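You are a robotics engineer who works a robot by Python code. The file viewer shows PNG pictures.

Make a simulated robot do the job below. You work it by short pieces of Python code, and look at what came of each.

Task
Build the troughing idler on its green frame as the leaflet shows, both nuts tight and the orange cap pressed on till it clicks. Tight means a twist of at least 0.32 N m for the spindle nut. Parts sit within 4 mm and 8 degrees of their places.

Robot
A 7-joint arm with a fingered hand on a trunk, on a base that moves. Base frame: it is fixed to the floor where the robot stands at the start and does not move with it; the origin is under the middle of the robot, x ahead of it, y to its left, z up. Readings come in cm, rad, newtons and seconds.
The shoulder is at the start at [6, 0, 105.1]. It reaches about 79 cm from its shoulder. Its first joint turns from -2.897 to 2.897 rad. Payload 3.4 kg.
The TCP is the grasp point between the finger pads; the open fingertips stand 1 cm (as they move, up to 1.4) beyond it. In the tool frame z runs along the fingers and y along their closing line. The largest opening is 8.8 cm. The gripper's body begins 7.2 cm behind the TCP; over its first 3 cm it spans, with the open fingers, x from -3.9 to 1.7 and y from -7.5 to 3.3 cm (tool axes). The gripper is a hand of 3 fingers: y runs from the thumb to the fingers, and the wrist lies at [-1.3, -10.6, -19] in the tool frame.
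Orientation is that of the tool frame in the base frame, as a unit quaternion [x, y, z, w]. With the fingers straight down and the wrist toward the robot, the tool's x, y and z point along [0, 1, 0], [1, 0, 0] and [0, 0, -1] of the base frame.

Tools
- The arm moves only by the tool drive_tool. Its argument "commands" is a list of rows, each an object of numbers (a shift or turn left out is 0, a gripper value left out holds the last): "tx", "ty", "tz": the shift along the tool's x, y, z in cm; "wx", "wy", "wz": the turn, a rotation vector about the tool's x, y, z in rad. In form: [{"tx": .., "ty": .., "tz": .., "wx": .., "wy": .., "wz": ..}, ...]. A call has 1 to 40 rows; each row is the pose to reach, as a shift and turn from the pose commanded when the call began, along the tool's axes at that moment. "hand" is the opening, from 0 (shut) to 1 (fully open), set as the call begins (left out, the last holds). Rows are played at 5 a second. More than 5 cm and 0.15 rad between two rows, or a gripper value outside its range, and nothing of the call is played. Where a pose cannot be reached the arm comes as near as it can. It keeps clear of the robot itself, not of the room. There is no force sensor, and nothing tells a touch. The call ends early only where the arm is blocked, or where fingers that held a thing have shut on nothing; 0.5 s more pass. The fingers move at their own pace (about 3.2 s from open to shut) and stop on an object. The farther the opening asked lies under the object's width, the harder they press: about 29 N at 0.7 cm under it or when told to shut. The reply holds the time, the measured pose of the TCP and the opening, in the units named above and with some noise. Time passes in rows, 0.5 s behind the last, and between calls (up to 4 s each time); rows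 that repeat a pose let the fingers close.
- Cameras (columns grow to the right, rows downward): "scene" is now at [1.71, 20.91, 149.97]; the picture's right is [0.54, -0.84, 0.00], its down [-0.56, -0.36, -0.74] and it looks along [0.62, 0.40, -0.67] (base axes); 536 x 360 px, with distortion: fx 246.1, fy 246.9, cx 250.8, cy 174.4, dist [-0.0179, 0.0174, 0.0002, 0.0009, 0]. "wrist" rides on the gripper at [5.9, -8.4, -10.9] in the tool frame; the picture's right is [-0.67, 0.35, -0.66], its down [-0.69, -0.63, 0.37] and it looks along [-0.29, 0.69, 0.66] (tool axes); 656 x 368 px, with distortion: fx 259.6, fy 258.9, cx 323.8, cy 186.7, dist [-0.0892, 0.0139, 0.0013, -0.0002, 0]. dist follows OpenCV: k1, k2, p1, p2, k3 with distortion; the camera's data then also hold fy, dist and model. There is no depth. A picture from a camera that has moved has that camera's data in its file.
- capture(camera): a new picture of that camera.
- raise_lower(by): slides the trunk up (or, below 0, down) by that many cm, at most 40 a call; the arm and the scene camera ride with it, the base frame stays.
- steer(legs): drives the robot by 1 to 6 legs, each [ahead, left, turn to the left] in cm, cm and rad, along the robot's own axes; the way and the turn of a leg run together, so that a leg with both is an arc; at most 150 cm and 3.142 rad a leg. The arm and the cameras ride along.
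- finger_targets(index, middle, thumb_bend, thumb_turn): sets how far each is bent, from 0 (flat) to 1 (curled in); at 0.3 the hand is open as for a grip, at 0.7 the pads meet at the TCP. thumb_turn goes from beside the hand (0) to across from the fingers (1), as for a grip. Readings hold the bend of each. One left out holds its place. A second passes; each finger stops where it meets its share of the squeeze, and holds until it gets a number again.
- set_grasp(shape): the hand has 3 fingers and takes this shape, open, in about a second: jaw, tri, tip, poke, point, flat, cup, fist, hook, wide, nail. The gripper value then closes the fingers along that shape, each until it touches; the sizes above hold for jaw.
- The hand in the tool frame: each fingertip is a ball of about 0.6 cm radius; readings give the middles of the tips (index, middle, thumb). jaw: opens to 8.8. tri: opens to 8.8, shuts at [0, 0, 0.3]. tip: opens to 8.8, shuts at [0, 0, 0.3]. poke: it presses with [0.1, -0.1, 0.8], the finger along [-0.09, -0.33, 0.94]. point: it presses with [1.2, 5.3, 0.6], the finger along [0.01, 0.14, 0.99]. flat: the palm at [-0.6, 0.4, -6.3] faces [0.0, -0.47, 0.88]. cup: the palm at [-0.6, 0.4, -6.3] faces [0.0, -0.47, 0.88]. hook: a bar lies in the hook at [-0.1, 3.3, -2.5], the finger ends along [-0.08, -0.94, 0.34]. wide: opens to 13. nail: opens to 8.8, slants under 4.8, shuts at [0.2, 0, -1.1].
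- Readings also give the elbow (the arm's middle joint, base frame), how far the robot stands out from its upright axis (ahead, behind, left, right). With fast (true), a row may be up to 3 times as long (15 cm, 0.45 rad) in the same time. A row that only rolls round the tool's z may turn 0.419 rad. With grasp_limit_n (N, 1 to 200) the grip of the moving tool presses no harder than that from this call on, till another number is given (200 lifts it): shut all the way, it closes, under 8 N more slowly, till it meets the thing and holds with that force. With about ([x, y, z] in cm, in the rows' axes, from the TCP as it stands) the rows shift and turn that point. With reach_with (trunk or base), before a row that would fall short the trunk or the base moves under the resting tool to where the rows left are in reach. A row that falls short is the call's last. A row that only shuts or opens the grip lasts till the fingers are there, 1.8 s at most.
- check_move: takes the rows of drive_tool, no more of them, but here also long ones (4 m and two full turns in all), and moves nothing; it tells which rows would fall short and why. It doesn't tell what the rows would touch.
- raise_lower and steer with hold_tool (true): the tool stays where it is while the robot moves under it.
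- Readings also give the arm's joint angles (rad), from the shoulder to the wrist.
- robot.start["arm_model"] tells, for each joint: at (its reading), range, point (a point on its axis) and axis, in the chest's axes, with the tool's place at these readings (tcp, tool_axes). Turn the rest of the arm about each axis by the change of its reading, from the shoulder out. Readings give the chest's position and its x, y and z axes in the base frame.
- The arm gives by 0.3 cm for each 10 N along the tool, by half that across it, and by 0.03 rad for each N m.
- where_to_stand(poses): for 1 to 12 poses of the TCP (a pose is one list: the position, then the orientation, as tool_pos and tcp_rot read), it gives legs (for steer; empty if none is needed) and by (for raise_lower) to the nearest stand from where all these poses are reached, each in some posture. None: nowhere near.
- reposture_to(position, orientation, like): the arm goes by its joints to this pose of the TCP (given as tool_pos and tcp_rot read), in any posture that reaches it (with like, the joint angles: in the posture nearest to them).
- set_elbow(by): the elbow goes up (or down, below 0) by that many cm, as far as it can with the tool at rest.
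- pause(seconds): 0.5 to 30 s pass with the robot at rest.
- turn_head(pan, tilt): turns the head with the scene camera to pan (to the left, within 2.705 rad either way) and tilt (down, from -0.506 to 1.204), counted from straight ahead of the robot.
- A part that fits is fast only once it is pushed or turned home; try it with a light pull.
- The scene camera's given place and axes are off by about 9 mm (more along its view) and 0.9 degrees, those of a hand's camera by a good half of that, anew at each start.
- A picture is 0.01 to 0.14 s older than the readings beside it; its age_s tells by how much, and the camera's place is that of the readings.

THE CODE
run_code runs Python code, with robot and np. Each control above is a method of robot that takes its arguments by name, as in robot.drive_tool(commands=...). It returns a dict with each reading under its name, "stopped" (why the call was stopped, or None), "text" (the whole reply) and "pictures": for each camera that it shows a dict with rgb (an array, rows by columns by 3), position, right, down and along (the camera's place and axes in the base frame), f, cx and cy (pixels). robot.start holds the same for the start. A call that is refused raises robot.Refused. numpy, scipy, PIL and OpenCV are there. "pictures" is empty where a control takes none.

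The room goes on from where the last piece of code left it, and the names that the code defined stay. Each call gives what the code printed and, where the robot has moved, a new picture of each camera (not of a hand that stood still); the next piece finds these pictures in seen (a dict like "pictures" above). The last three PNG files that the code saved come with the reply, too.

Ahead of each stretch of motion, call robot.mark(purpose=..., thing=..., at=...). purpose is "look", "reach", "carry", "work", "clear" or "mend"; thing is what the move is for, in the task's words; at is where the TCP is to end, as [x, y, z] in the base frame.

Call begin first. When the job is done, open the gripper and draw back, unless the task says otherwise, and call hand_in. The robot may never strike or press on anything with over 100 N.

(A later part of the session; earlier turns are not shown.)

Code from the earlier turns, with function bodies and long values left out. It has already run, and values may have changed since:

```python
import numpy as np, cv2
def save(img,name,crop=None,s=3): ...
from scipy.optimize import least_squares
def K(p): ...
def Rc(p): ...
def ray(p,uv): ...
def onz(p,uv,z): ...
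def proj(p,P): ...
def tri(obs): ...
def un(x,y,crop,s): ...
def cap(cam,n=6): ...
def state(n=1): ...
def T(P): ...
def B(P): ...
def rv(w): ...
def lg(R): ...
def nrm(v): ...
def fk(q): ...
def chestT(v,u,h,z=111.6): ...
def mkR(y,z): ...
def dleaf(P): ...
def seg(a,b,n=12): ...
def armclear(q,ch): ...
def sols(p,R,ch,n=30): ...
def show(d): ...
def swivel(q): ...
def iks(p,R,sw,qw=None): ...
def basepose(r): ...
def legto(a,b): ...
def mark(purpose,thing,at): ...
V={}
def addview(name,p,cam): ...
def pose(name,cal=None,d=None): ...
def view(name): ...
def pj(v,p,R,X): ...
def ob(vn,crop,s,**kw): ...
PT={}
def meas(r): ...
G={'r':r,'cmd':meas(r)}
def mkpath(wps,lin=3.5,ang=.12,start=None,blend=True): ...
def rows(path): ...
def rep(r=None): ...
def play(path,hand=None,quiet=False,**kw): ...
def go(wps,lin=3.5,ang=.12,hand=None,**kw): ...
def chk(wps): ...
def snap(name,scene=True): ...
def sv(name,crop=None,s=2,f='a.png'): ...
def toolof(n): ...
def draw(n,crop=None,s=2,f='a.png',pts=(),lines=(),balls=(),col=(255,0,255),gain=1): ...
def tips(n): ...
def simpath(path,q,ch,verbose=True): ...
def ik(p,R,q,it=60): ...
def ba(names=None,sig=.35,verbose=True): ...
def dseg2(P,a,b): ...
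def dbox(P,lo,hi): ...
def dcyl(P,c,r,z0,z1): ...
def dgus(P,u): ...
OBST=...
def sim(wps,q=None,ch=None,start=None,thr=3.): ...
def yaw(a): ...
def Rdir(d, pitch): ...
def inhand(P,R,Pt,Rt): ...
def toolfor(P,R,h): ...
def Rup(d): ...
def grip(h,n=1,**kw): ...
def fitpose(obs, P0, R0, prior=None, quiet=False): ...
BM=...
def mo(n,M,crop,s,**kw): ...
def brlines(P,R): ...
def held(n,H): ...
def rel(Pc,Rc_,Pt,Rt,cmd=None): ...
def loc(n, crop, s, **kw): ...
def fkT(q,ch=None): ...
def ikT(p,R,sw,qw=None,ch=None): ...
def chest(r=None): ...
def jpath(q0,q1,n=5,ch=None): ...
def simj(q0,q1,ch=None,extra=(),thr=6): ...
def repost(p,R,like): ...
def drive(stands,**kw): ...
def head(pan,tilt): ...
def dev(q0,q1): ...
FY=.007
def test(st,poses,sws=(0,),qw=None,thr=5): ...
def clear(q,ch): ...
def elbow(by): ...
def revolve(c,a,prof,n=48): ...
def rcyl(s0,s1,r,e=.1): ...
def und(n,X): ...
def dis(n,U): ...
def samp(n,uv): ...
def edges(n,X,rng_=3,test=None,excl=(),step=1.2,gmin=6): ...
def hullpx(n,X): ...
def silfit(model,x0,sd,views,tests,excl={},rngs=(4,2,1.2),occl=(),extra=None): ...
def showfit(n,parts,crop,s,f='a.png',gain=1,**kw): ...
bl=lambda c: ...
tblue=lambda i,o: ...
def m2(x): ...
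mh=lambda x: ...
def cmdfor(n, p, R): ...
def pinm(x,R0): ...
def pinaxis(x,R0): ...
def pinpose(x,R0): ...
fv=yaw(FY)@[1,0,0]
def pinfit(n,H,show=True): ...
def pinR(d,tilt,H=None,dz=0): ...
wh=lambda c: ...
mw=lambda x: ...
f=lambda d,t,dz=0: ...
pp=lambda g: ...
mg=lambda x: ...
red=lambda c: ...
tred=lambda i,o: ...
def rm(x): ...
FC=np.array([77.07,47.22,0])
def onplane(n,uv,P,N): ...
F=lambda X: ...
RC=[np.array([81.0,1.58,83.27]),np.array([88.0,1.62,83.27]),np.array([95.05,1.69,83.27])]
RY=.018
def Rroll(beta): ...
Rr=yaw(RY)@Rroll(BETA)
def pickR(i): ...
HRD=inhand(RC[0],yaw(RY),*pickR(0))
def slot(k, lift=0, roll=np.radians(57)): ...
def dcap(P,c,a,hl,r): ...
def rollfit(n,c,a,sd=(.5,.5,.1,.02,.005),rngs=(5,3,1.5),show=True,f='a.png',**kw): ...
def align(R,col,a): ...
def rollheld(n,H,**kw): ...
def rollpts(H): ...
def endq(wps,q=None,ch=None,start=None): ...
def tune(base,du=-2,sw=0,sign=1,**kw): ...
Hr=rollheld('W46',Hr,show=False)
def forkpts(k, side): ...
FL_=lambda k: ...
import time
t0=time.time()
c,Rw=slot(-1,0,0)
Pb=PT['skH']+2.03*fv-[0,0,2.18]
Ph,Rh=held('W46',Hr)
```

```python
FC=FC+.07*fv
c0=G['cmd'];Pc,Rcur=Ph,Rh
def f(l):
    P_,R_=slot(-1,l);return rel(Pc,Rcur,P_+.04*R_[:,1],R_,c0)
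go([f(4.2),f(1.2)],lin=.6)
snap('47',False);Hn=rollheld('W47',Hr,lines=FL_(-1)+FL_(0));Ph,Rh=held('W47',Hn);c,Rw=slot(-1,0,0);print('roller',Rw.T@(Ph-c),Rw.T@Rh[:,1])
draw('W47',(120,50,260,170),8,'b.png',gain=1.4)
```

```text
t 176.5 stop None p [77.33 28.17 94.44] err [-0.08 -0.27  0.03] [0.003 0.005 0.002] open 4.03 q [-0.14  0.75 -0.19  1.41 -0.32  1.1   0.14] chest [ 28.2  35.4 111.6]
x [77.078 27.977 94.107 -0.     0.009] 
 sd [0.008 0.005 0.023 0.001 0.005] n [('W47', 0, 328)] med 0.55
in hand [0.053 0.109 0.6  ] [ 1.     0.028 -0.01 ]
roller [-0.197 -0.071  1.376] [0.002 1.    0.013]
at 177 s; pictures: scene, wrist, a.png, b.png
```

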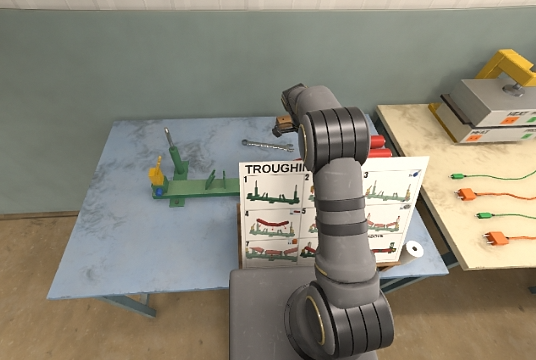

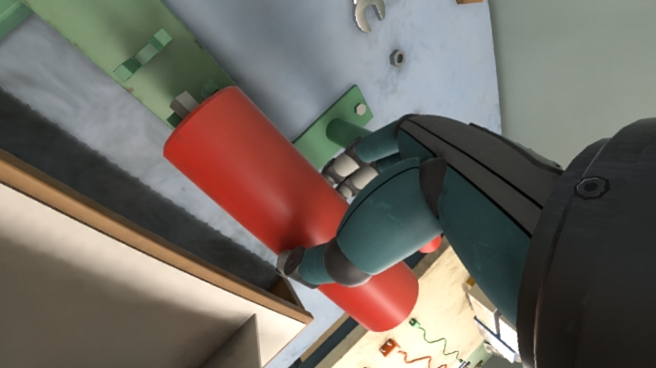

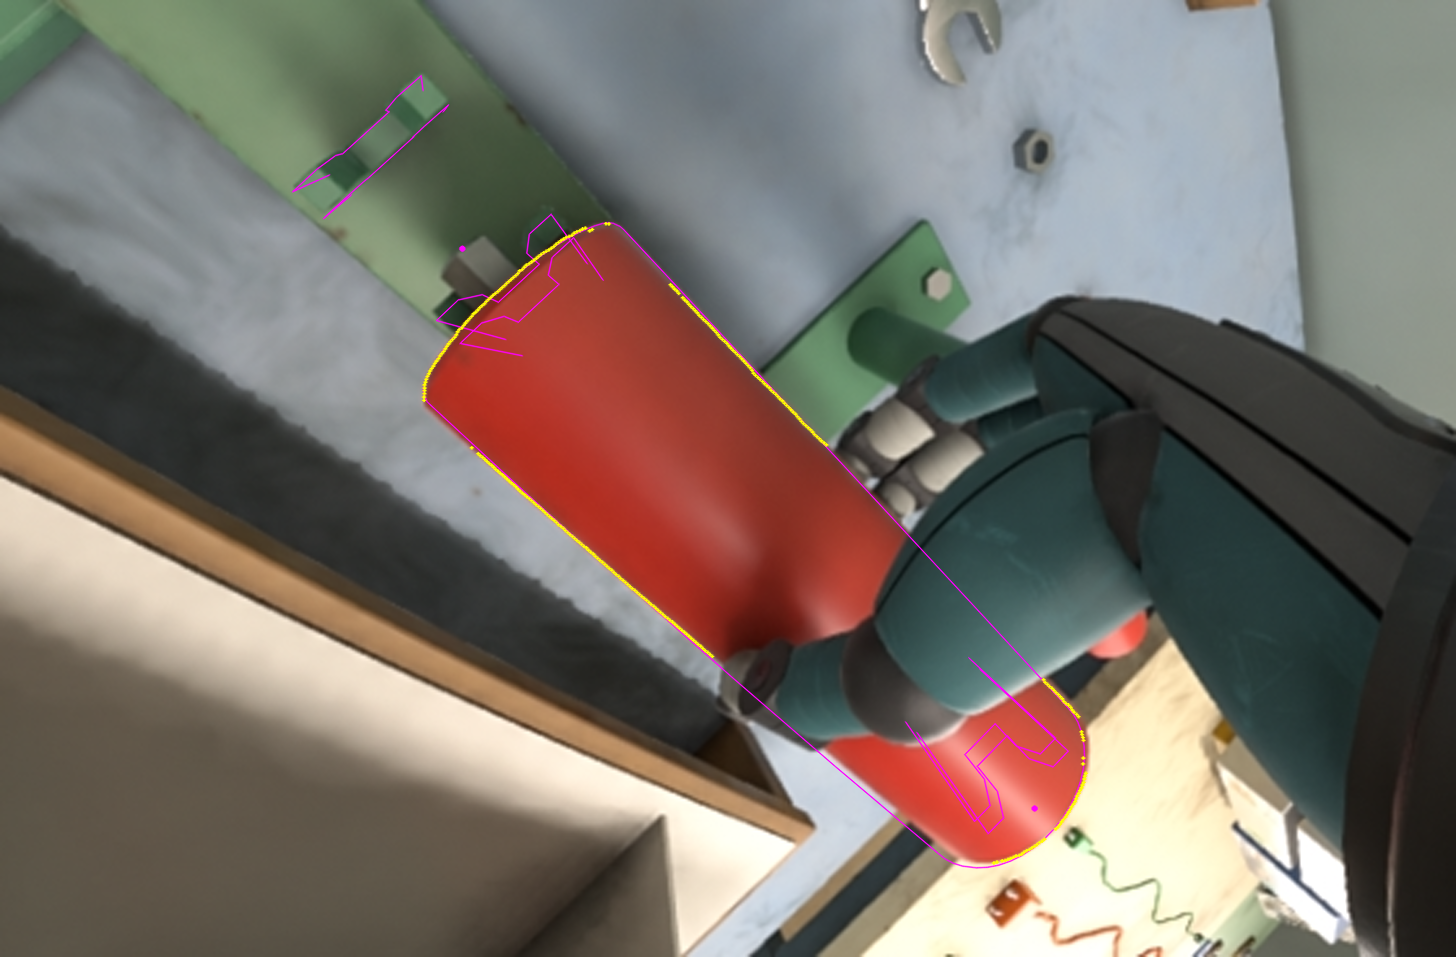

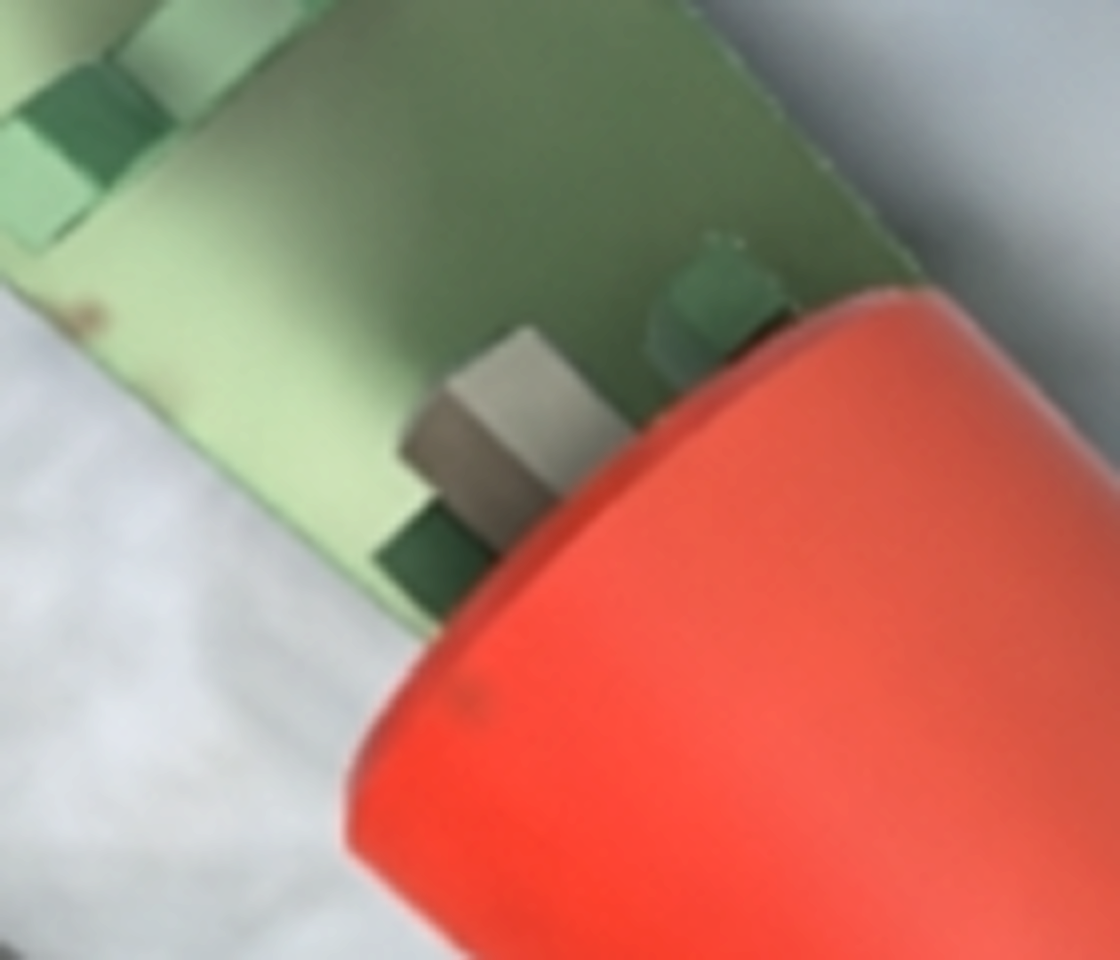

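```python
loc('W47',(0,0),2.6,RvF=(322,193),RvB=(421,98),n2=(1038,151),boltB=(938,284),ftBR=(970,303),rust=(339,234),gusR=(665,815))
Ph,Rh=held('W47',Hn);print('roller',Rw.T@(Ph-c),Rw.T@Rh[:,1])
def hexroll(n,Ph,Rh,Rw,uvs):
    a=Rh[:,1];e1=nrm(Rw[:,0]-a*(a@Rw[:,0]));e2=np.cross(e1,a)
    def f(x): 
        X=np.array([Ph+x[1]*a+x[2]*e1+.635*(np.sin(x[0]+k*np.pi/3)*e1+np.cos(x[0]+k*np.pi/3)*e2) for k in(-1,0,1)])
        return np.r_[(pj(V[n],*pose(n),X)-uvs).ravel(),x[2]/.5]
    s=least_squares(f,[0,9.4,0]);print('roll deg %.1f'%np.degrees(s.x[0]),s.x,np.round(s.fun,1));return s.x[0]
hexroll('W47',Ph,Rh,Rw,np.array([un(*q,(120,50),8) for q in [(397,450),(443,380),(526,325)]]))
```

```text
loc [-0.055  0.007  0.109 -0.    -0.002  0.001] [-0.5 -1.   1.1  0.5  0.4  0.5 -0.1 -0.3 -0.2 -0.2 -0.4  0.8 -0.2 -0.3]
roller [-0.259 -0.049  1.255] [0.003 1.    0.014]
roll deg -3.9 [-0.068  9.259 -0.052] [-0.  -0.  -0.   0.1  0.  -0.1 -0.1]
at 177 s; pictures: none, as the robot has not moved
```

```python
c0=G['cmd'];Pc,Rcur=Ph,Rh
def f(l,k=-1):
    P_,R_=slot(k,l,np.radians(60));return rel(Pc,Rcur,P_+.04*R_[:,1],R_,c0)
go([f(1.05),f(-.12)],lin=.35,ang=.03)
snap('48',False);Hn=rollheld('W48',Hn,lines=FL_(-1)+FL_(0));Ph,Rh=held('W48',Hn);print('roller',Rw.T@(Ph-c),Rw.T@Rh[:,1])
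draw('W48',(120,50,260,170),8,'b.png',gain=1.4)
```

```text
t 178.3 stop None p [77.64 27.64 93.26] err [-0.05 -0.3   0.16] [ 0.002 -0.001  0.001] open 4.03 q [-0.13  0.83 -0.19  1.33 -0.32  1.15  0.14] chest [ 28.2  35.4 111.6]
x [77.333 27.572 92.7    0.     0.   ] 
 sd [0.005 0.006 0.017 0.001 0.004] n [('W48', 0, 377)] med 0.75
in hand [0.053 0.109 0.6  ] [ 1.     0.028 -0.01 ]
roller [ 0.056  0.155 -0.071] [-0.001  1.    -0.005]
at 178 s; pictures: scene, wrist, a.png, b.png
```

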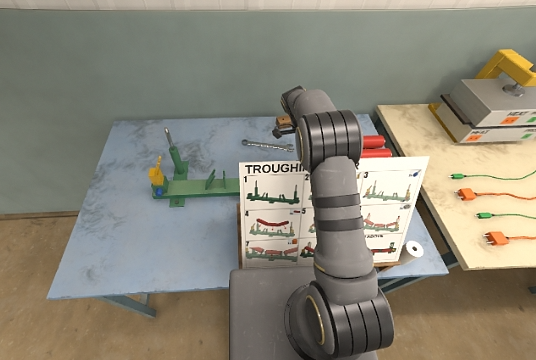

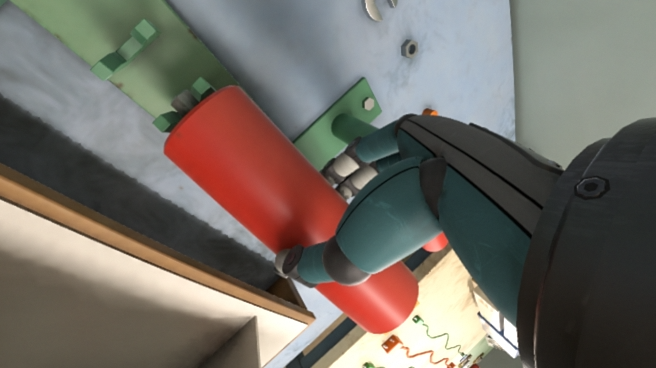

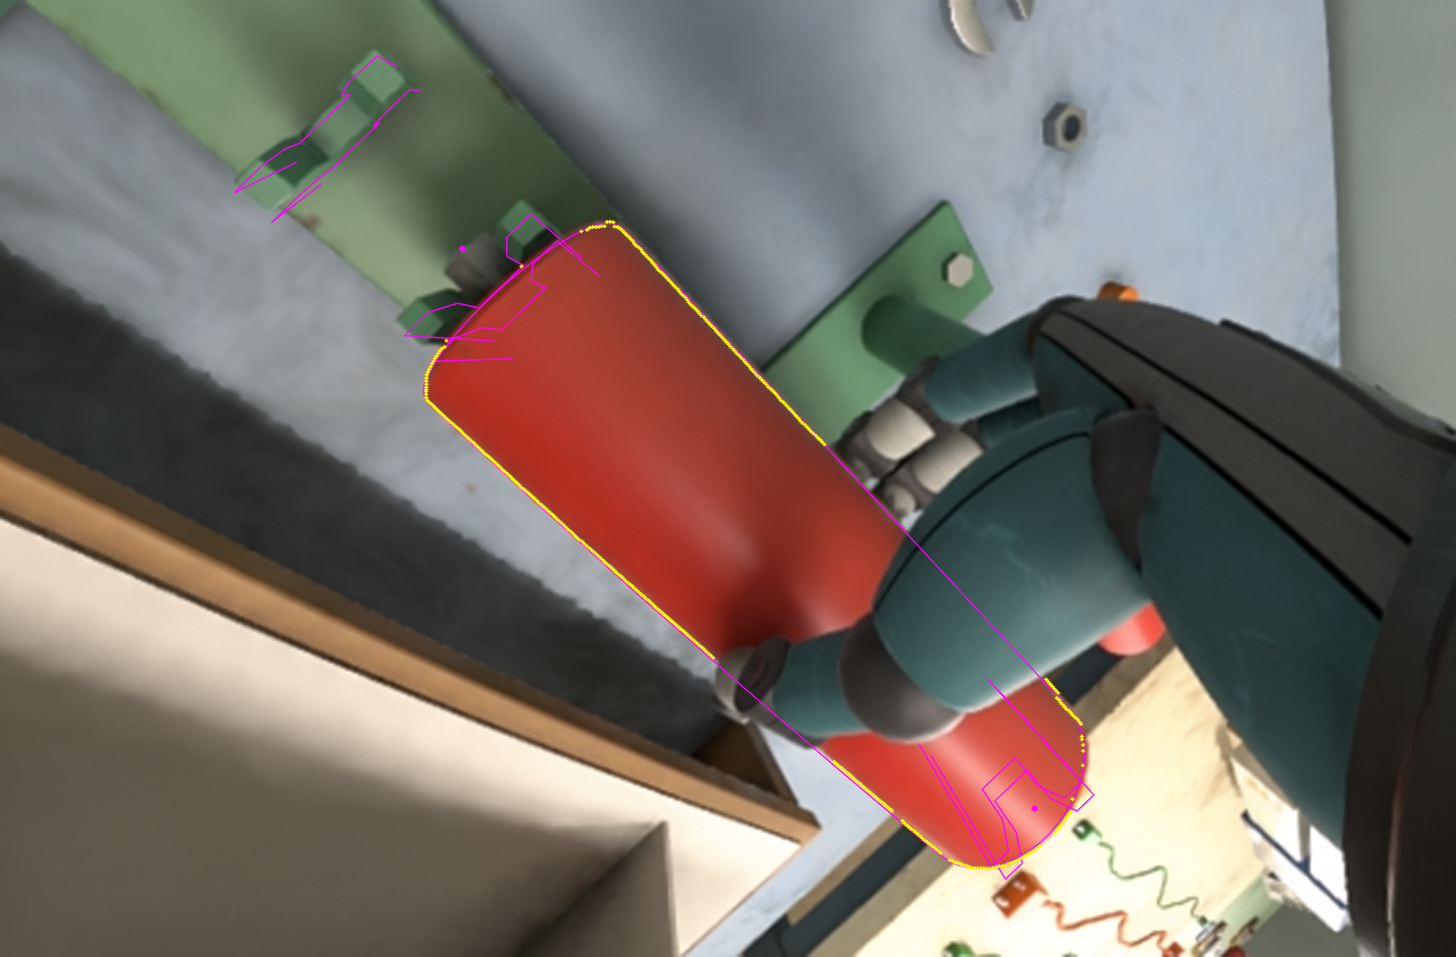

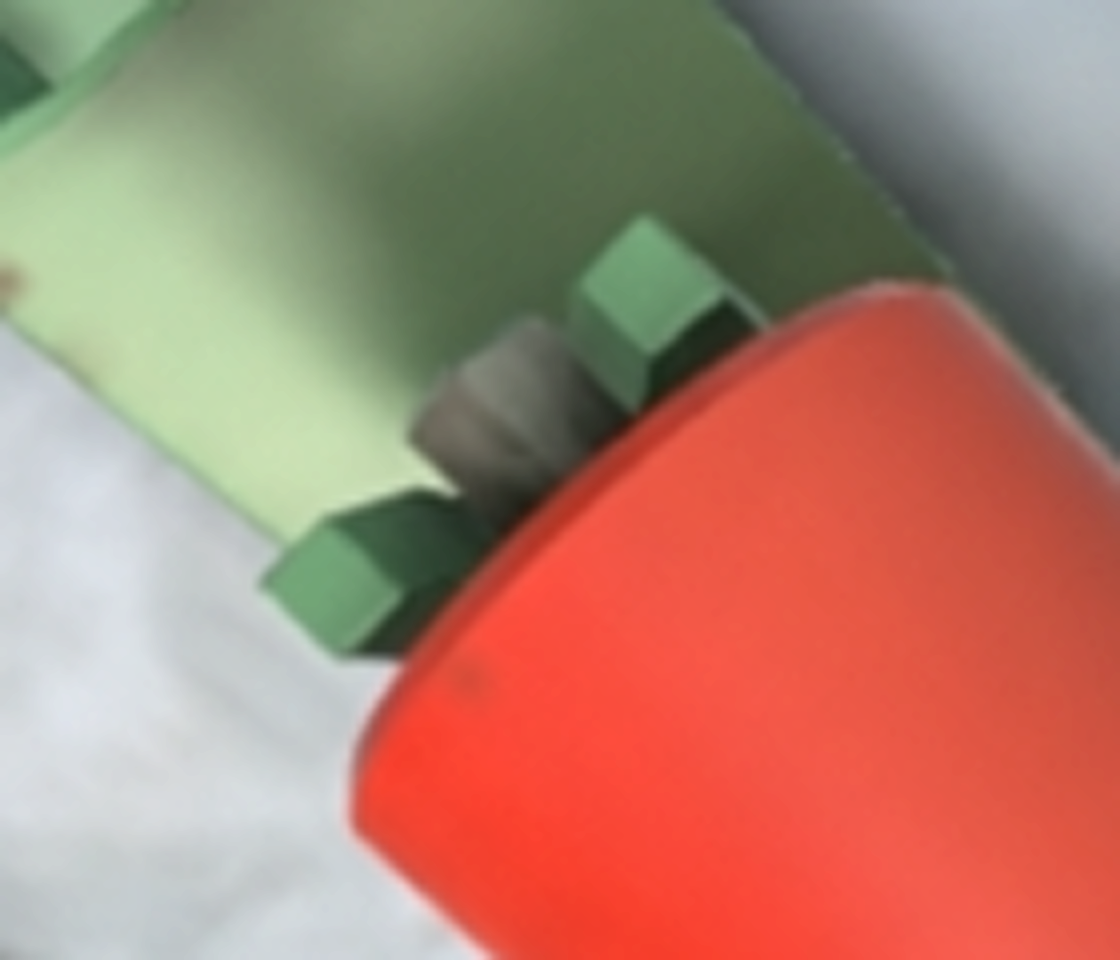

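```python
def silfit(model,x0,sd,views,tests,excl={},rngs=(4,2,1.2),occl=(),extra=None):
    x=np.array(x0,float);x0=x.copy();sd=np.array(sd,float)
    for rg in rngs:
        parts=model(x);E=[]
        for n in views:
            for k,X in enumerate(parts):
                if tests[k] is False: continue
                ex_=list(excl.get(n,()))+[hullpx(n,parts[b]) for a,b in occl if a==k]
                e,N=edges(n,X,rg,tests[k],ex_)
                if len(e):E.append((n,k,e,N))
        def f(x):
            parts=model(x);return np.concatenate([((e*N).sum(1)-(und(n,parts[k])@N.T).max(0))/.6 for n,k,e,N in E]+[(x-x0)/sd]+([extra(x)] if extra else []))
        ne=sum(len(e[2]) for e in E)
        for it in range(8):
            r=f(x);hs=np.minimum(sd*.02,.005);J=np.array([(f(x+d)-f(x-d))/(2*d.sum()) for d in np.diag(hs)]).T
            w=np.ones(len(r));w[:ne]=1/(1+(r[:ne]/(rg/1.2))**2);A_=J.T@(J*w[:,None]);x=x-np.linalg.solve(A_,J.T@(w*r))
    r=f(x)[:ne]*.6;G['E']=E
    print('x',np.round(x,3),'\n sd',np.sqrt(np.diag(np.linalg.inv(A_))),'n',[(n,k,len(e)) for n,k,e,N in E],'med %.2f'%np.median(np.abs(r)))
    return x
p0,R0=G['cmd'];mark('clear','first red roller',p0+[0,3,8])
grip(.8)
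go([(p0-3*R0[:,2]+[-.5,0,.5],R0),((78.5,33,102),rv([-.15,0,0])@Rroll(-.6))],lin=2.5)
snap('49',False);cc,aa=rollfit('W49',c,Rw[:,1],(.3,.3,.3,.05,.05),lines=FL_(-1)+FL_(0));print(Rw.T@(cc-c),Rw.T@aa)
```

```text
t 179.7 stop None p [77.54 27.68 93.14] err [-0.16 -0.26  0.04] [ 0.002 -0.001  0.001] open 7.22 q [-0.13  0.83 -0.19  1.34 -0.32  1.15  0.14] chest [ 28.1  35.4 111.7]
t 181.4 stop None p [ 78.43  32.78 102.03] err [-0.07 -0.22  0.03] [-0.001  0.     0.001] open 7.22 q [-0.05  0.53 -0.08  1.43 -0.12  1.13  0.02] chest [ 28.1  35.4 111.7]
x [77.378 27.796 92.772 -0.013  0.039] 
 sd [0.009 0.012 0.031 0.001 0.01 ] n [('W49', 0, 228)] med 0.62
[0.102 0.328 0.089] [0.013 0.999 0.039]
at 181 s; pictures: scene, wrist, a.png
```

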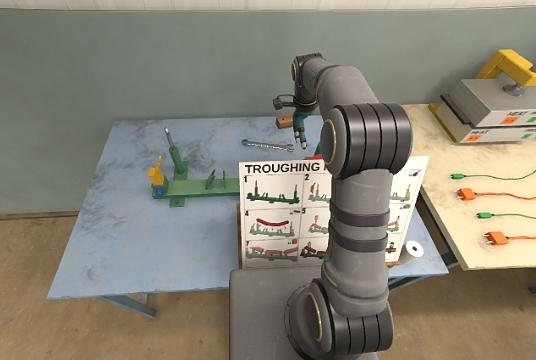

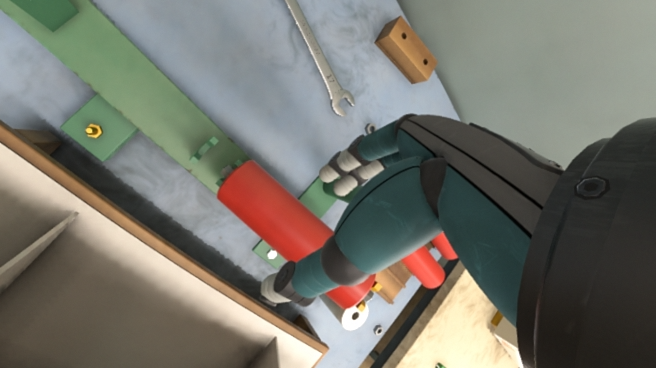

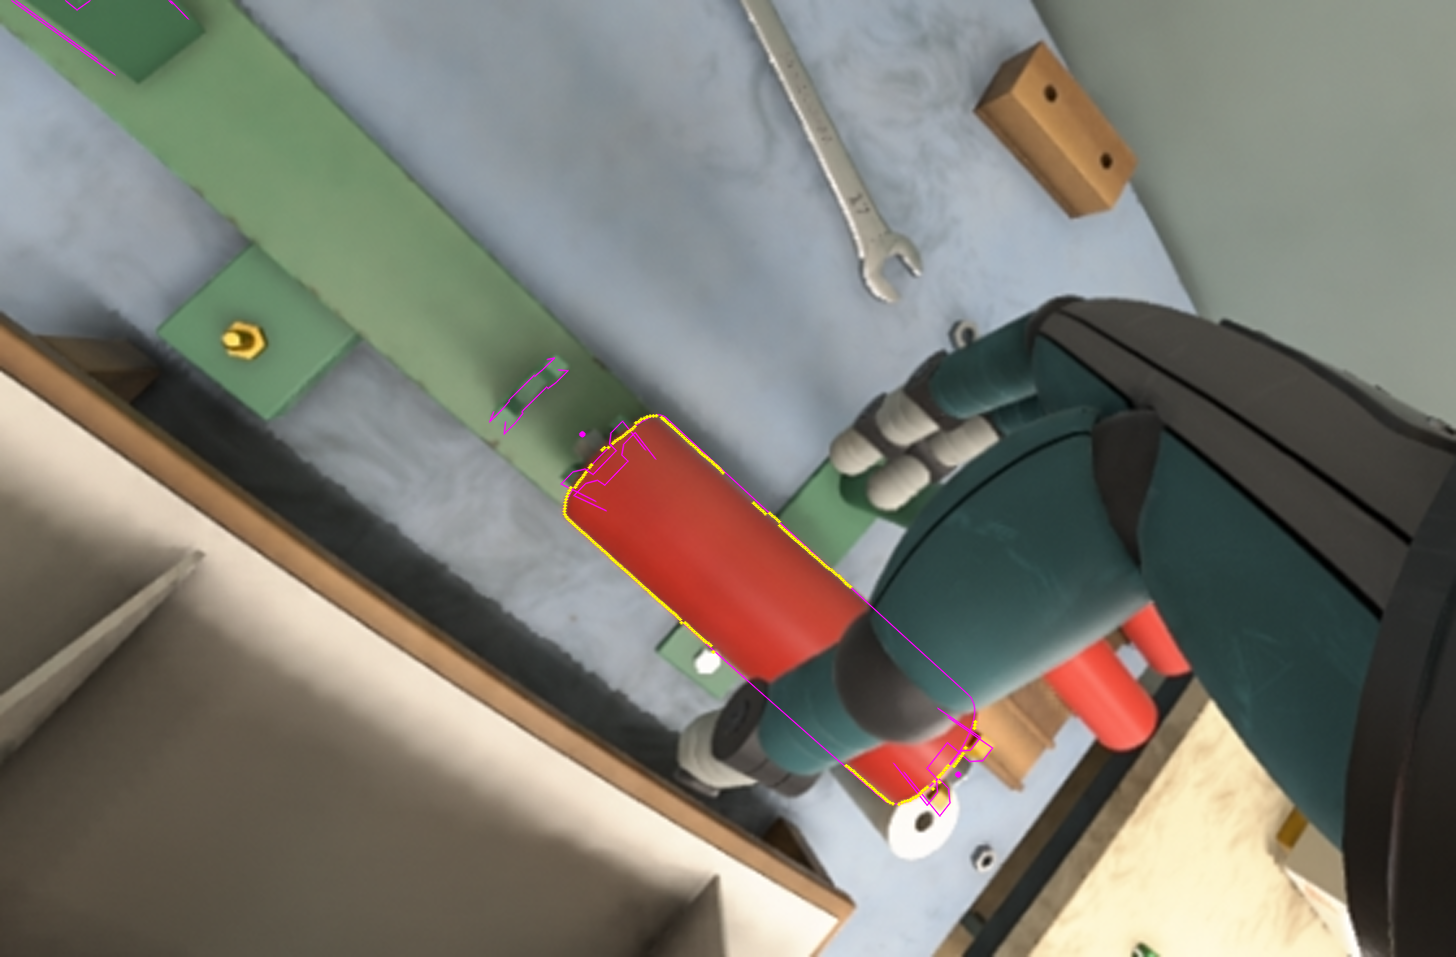

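```python
OBST['wingR']=lambda P:dcap(P,slot(-1,0,0)[0],slot(-1,0,0)[1][:,1],8,2.5)
QTR=np.array([-.05,.49,-.02,1.21,0,1.24,.03])
mark('reach','second red roller',pickR(1)[0])
go([fkT(QTR)],hand=.73);drive([(19.5,25,0),(19.8,-8,0)])
OBST.pop('red1');hv=(pickR(1)[0]+[-.6,0,5],Rr);qa=np.array(G['r']['joint angles']);qb=ikT(*hv,0.1,[.5,-.4,-.5]);print(qb)
jp=jpath(qa,qb,5);base=[(G['cmd'][0]+(hv[0]-G['cmd'][0])*(i+1)/5,R) for i,(p,R) in enumerate(jp)]
wps=tune(base,0,.1,-1);q=sim(wps+[pickR(1)],thr=6)
```

```text
t 182.9 stop None p [ 81.88  37.6  110.95] err [-0.25 -0.23  0.23] [0.    0.001 0.004] open 6.46 q [-0.04  0.48 -0.02  1.21  0.    1.25  0.02] chest [ 28.1  35.4 111.7]
base [19.756 -7.828 -0.001]
t 186.1 stop None p [ 73.56  -5.22 110.92] err [0. 0. 0.] [0. 0. 0.] open 6.46 q [-0.04  0.48 -0.02  1.21  0.    1.25  0.02] chest [ 19.8  -7.8 111.6]
[-0.086  0.951  0.121  1.427  0.861 -0.224 -0.841]
[(-0.24, -0.15, -1), (-0.21, -0.14, -1), (-0.18, -0.12, -1), (-0.15, -0.11, -1), (-0.12, -0.09, -1), (-0.09, -0.07, -1), (-0.06, -0.06, -1), (-0.03, -0.04, -1), (0.0, -0.02, -1), (0.03, -0.0, -1), (0.06, 0.02, -1), (0.09, 0.04, -1), (0.12, 0.05, -1), (0.15, 0.07, -1), (0.18, 0.09, -1), (0.21, 0.11, -1), (0.24, 0.13, -1)]
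dy 0.18
0 [ 76.3  -3.8 106.4] [ 0.09  0.51  0.1   1.34  0.19  0.96 -0.34] sw 0.05 dq 0.07  {}
1 [ 79.1  -2.4 102. ] [ 0.22  0.6   0.24  1.42  0.38  0.72 -0.65] sw 0.14 dq 0.09  {}
2 [81.9 -1.1 97.5] [ 0.32  0.72  0.38  1.49  0.52  0.43 -0.86] sw 0.25 dq 0.07  {}
3 [84.7  0.3 93. ] [ 0.31  0.84  0.47  1.53  0.58  0.04 -0.91] sw 0.34 dq 0.10  {}
4 [87.4  1.7 88.5] [-0.09  0.95  0.11  1.43  0.85 -0.22 -0.83] sw 0.09 dq 0.09  {'red2': (4.7, 'ftip')}
5 [88.   1.7 83.5] [-0.04  1.11  0.19  1.32  0.74 -0.28 -0.78] sw 0.18 dq 0.04  {'red2': (1.8, 'ftip'), 'table': (2.0, 'ttip'), 'w2': (2.1, 'cam')}
at 186 s; pictures: scene, wrist
```

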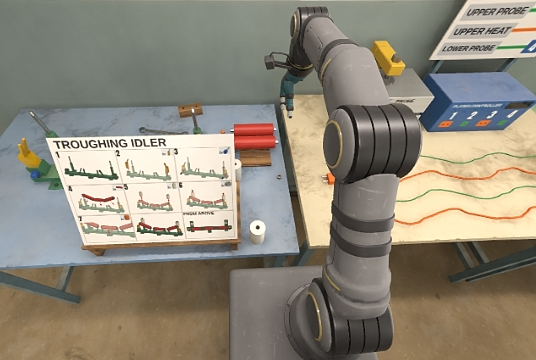

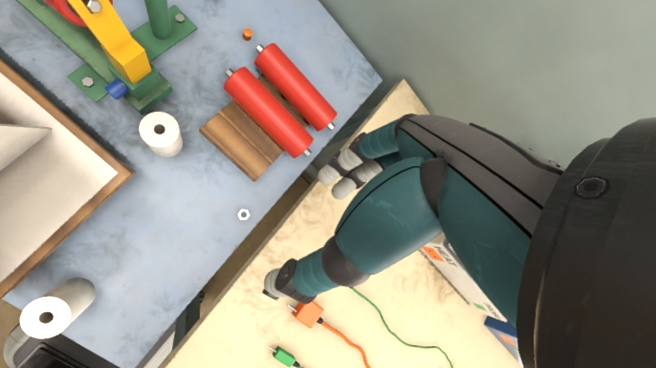

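```python
snap('50',False);draw('W50',(40,0,160,70),10,'b.png',lines=FL_(-1))
go(wps,lin=3)
snap('51',False);c,a_=rollfit('W51',RC[1],yaw(RY)@[0,1,0])
```

```text
t 189.1 stop None p [87.4   1.68 88.53] err [-0.03 -0.04 -0.01] [ 0.003  0.002 -0.002] open 6.47 q [-0.1   0.95  0.09  1.43  0.82 -0.21 -0.78] chest [ 19.8  -7.8 111.6]
x [88.082  1.609 83.315 -0.023 -0.013] 
 sd [0.01  0.004 0.013 0.002 0.003] n [('W51', 0, 216)] med 0.25
at 189 s; pictures: scene, wrist, b.png, a.png
```

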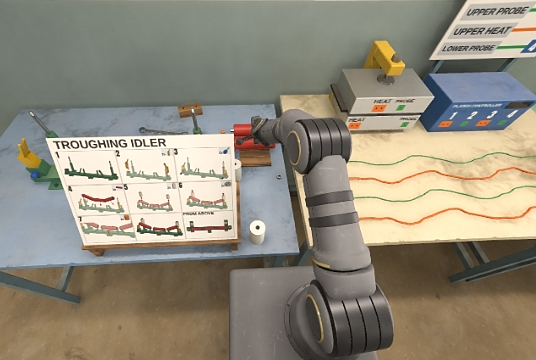

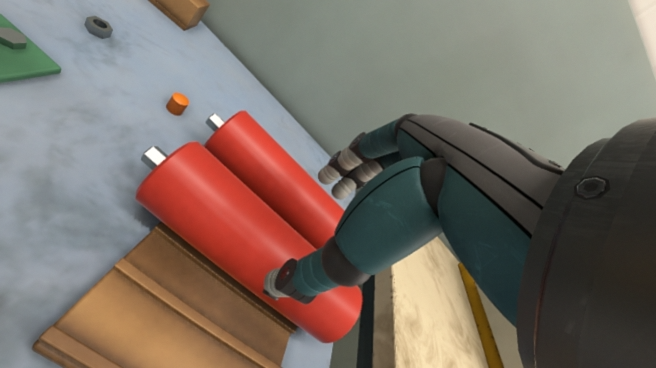

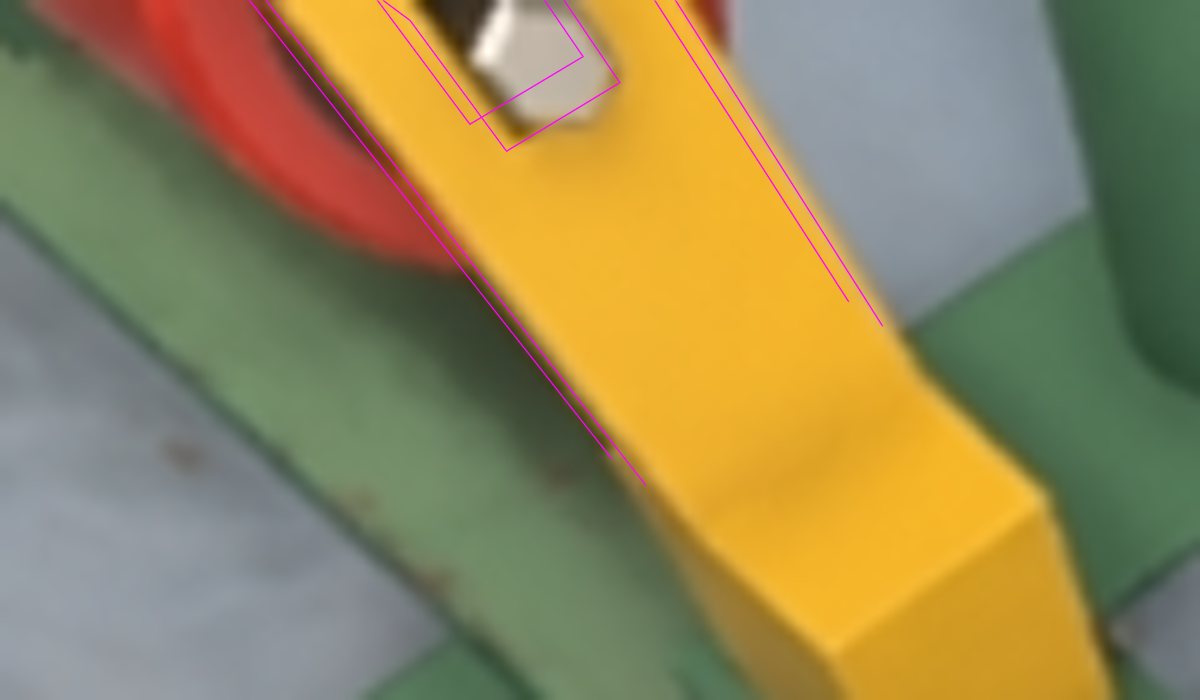

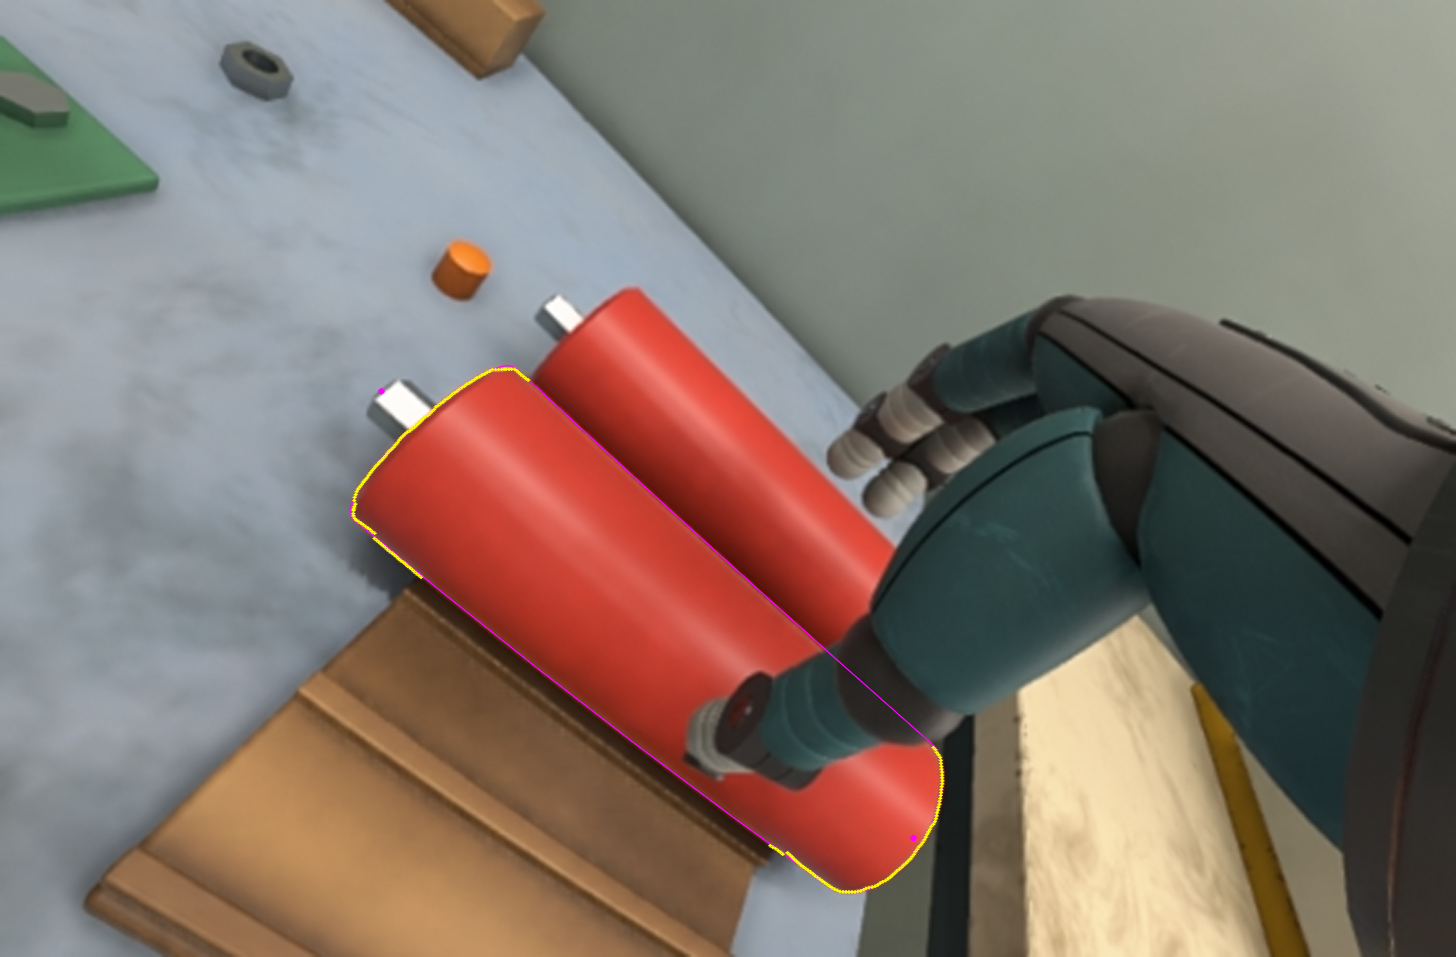

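```python
import inspect
RC[1]=c.copy();tg=cmdfor('W51',*pickR(1));print(tg[0],G['cmd'][0])
mark('reach','second red roller',tg[0])
ok=go([(tg[0]+[-.1,0,3.4],tg[1]),tg],lin=1.3,hand=.73)
ok=ok and play([tg]*4,hand=0,grasp_limit_n=18)
print(G['r']['text'])
```

```text
[88.124  1.876 83.651] [87.43   1.721 88.537]
t 190.6 stop None p [88.13  1.75 83.61] err [ 0.01 -0.13 -0.04] [ 0.003  0.001 -0.001] open 6.47 q [-0.06  1.1   0.15  1.33  0.71 -0.27 -0.73] chest [ 19.8  -7.9 111.6]
t 192.6 stop None p [88.17  1.79 83.62] err [ 0.04 -0.09 -0.03] [0.002 0.001 0.002] open 4.16 q [-0.07  1.1   0.15  1.32  0.71 -0.27 -0.73] chest [ 19.8  -7.9 111.6]
clock: 192.6
tool_pos: [82.74, 30.51, 83.62]
tcp_rot: [0.568, 0.813, 0.107, 0.074]
opening: 4.16
shape: jaw
bend: [0.51, 0.51, 0.5, 1.0]
fingertips: [[0.33, 2.64, 0.29], [-1.06, 2.71, 0.33], [0.02, -2.96, 0.25]]
joint angles: [-0.066, 1.105, 0.152, 1.325, 0.714, -0.267, -0.733]
elbow: [49.83, 10.97, 120.35]
joints allow a turn about the tool's z of: [1.222, -1.222]
trunk travel left (down, up): [-58.9, 0.1]
robot x, y, heading: [21.46, -1.15, 0.334]
stands out: [72.9, 25.8, 27.6, 28.0]
chest position: [21.28, -0.96, 111.65]
chest axes: [[0.9453, 0.3261, -0.0003], [-0.3261, 0.9453, -0.0006], [0.0, 0.0007, 1.0]]
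head pan, tilt: [-0.051, 0.949]
at 193 s; pictures: scene, wrist
```

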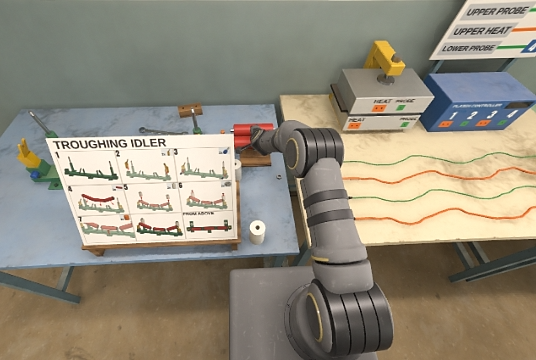

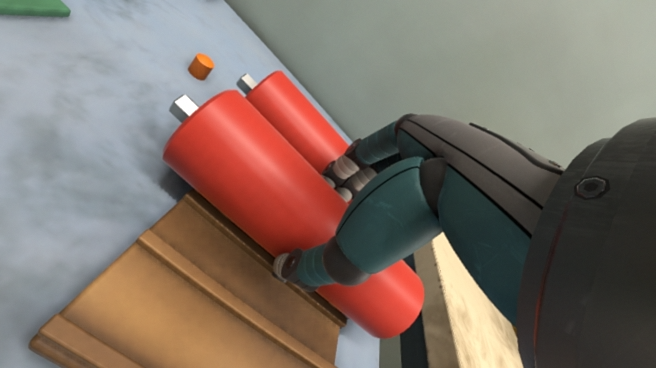

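```python
snap('52');Hr=rollheld('W52',HRD)
up=(G['cmd'][0]+[0,0,6.5],G['cmd'][1])
qa=sim([up])
tr=(np.array([74.5,-4,110.5]),Rroll(-.45))
qt=ikT(*tr,0,[0,1.2,0]);print(qt)
wps=tune(jpath(qa,qt,6),q=qa,start=up)
sim([up]+wps)
```

```text
x [88.074  1.794 83.239 -0.039 -0.02 ] 
 sd [0.014 0.005 0.008 0.003 0.002] n [('W52', 0, 231)] med 0.28
in hand [-0.085 -0.093  0.396] [0.999 0.032 0.029]
0 [88.1  1.9 90.2] [-0.19  0.93 -0.03  1.4   0.93 -0.14 -0.81] sw -0.02 dq 0.05  {'table': (2.9, 'ttip'), 'w2': (2.9, 'cam'), 'red2': (1.9, 'ftip')}
[-0.057  0.531 -0.     1.154 -0.011  1.26   0.058]
[(-0.24, -0.56, 1), (-0.21, -0.53, 1), (-0.18, -0.5, 1), (-0.15, -0.47, 1), (-0.12, -0.45, 1), (-0.09, -0.42, 1), (-0.06, -0.39, 1), (-0.03, -0.37, 1), (0.0, -0.34, 1), (0.03, -0.32, 1), (0.06, -0.3, 1), (0.09, -0.28, 1), (0.12, -0.26, 1), (0.15, -0.24, 1), (0.18, -0.23, 1), (0.21, -0.21, 1), (0.24, -0.2, 1)]
dy 0.20999999999999996
0 [88.1  1.9 90.2] [-0.19  0.93 -0.03  1.4   0.93 -0.14 -0.81] sw -0.02 dq 0.05  {'table': (2.9, 'ttip'), 'w2': (2.9, 'cam'), 'red2': (1.9, 'ftip')}
1 [87.8  3.5 93.8] [-0.01  0.88  0.15  1.34  0.79  0.14 -0.88] sw 0.11 dq 0.06  {}
2 [86.3  3.8 97.2] [-0.01  0.84  0.07  1.24  0.73  0.47 -0.84] sw 0.06 dq 0.08  {}
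3 [ 84.    3.1 100.3] [-0.05  0.79 -0.02  1.17  0.63  0.73 -0.72] sw -0.01 dq 0.09  {}
4 [ 81.1   1.4 103.4] [-0.12  0.71 -0.13  1.16  0.51  0.92 -0.55] sw -0.08 dq 0.05  {}
5 [ 78.   -1.1 106.7] [-0.2   0.63 -0.25  1.17  0.36  1.08 -0.32] sw -0.15 dq 0.06  {}
6 [ 74.5  -4.  110.5] [-0.29  0.55 -0.37  1.15  0.2   1.27 -0.05] sw -0.21 dq 0.06  {}
at 193 s; pictures: a.png
```

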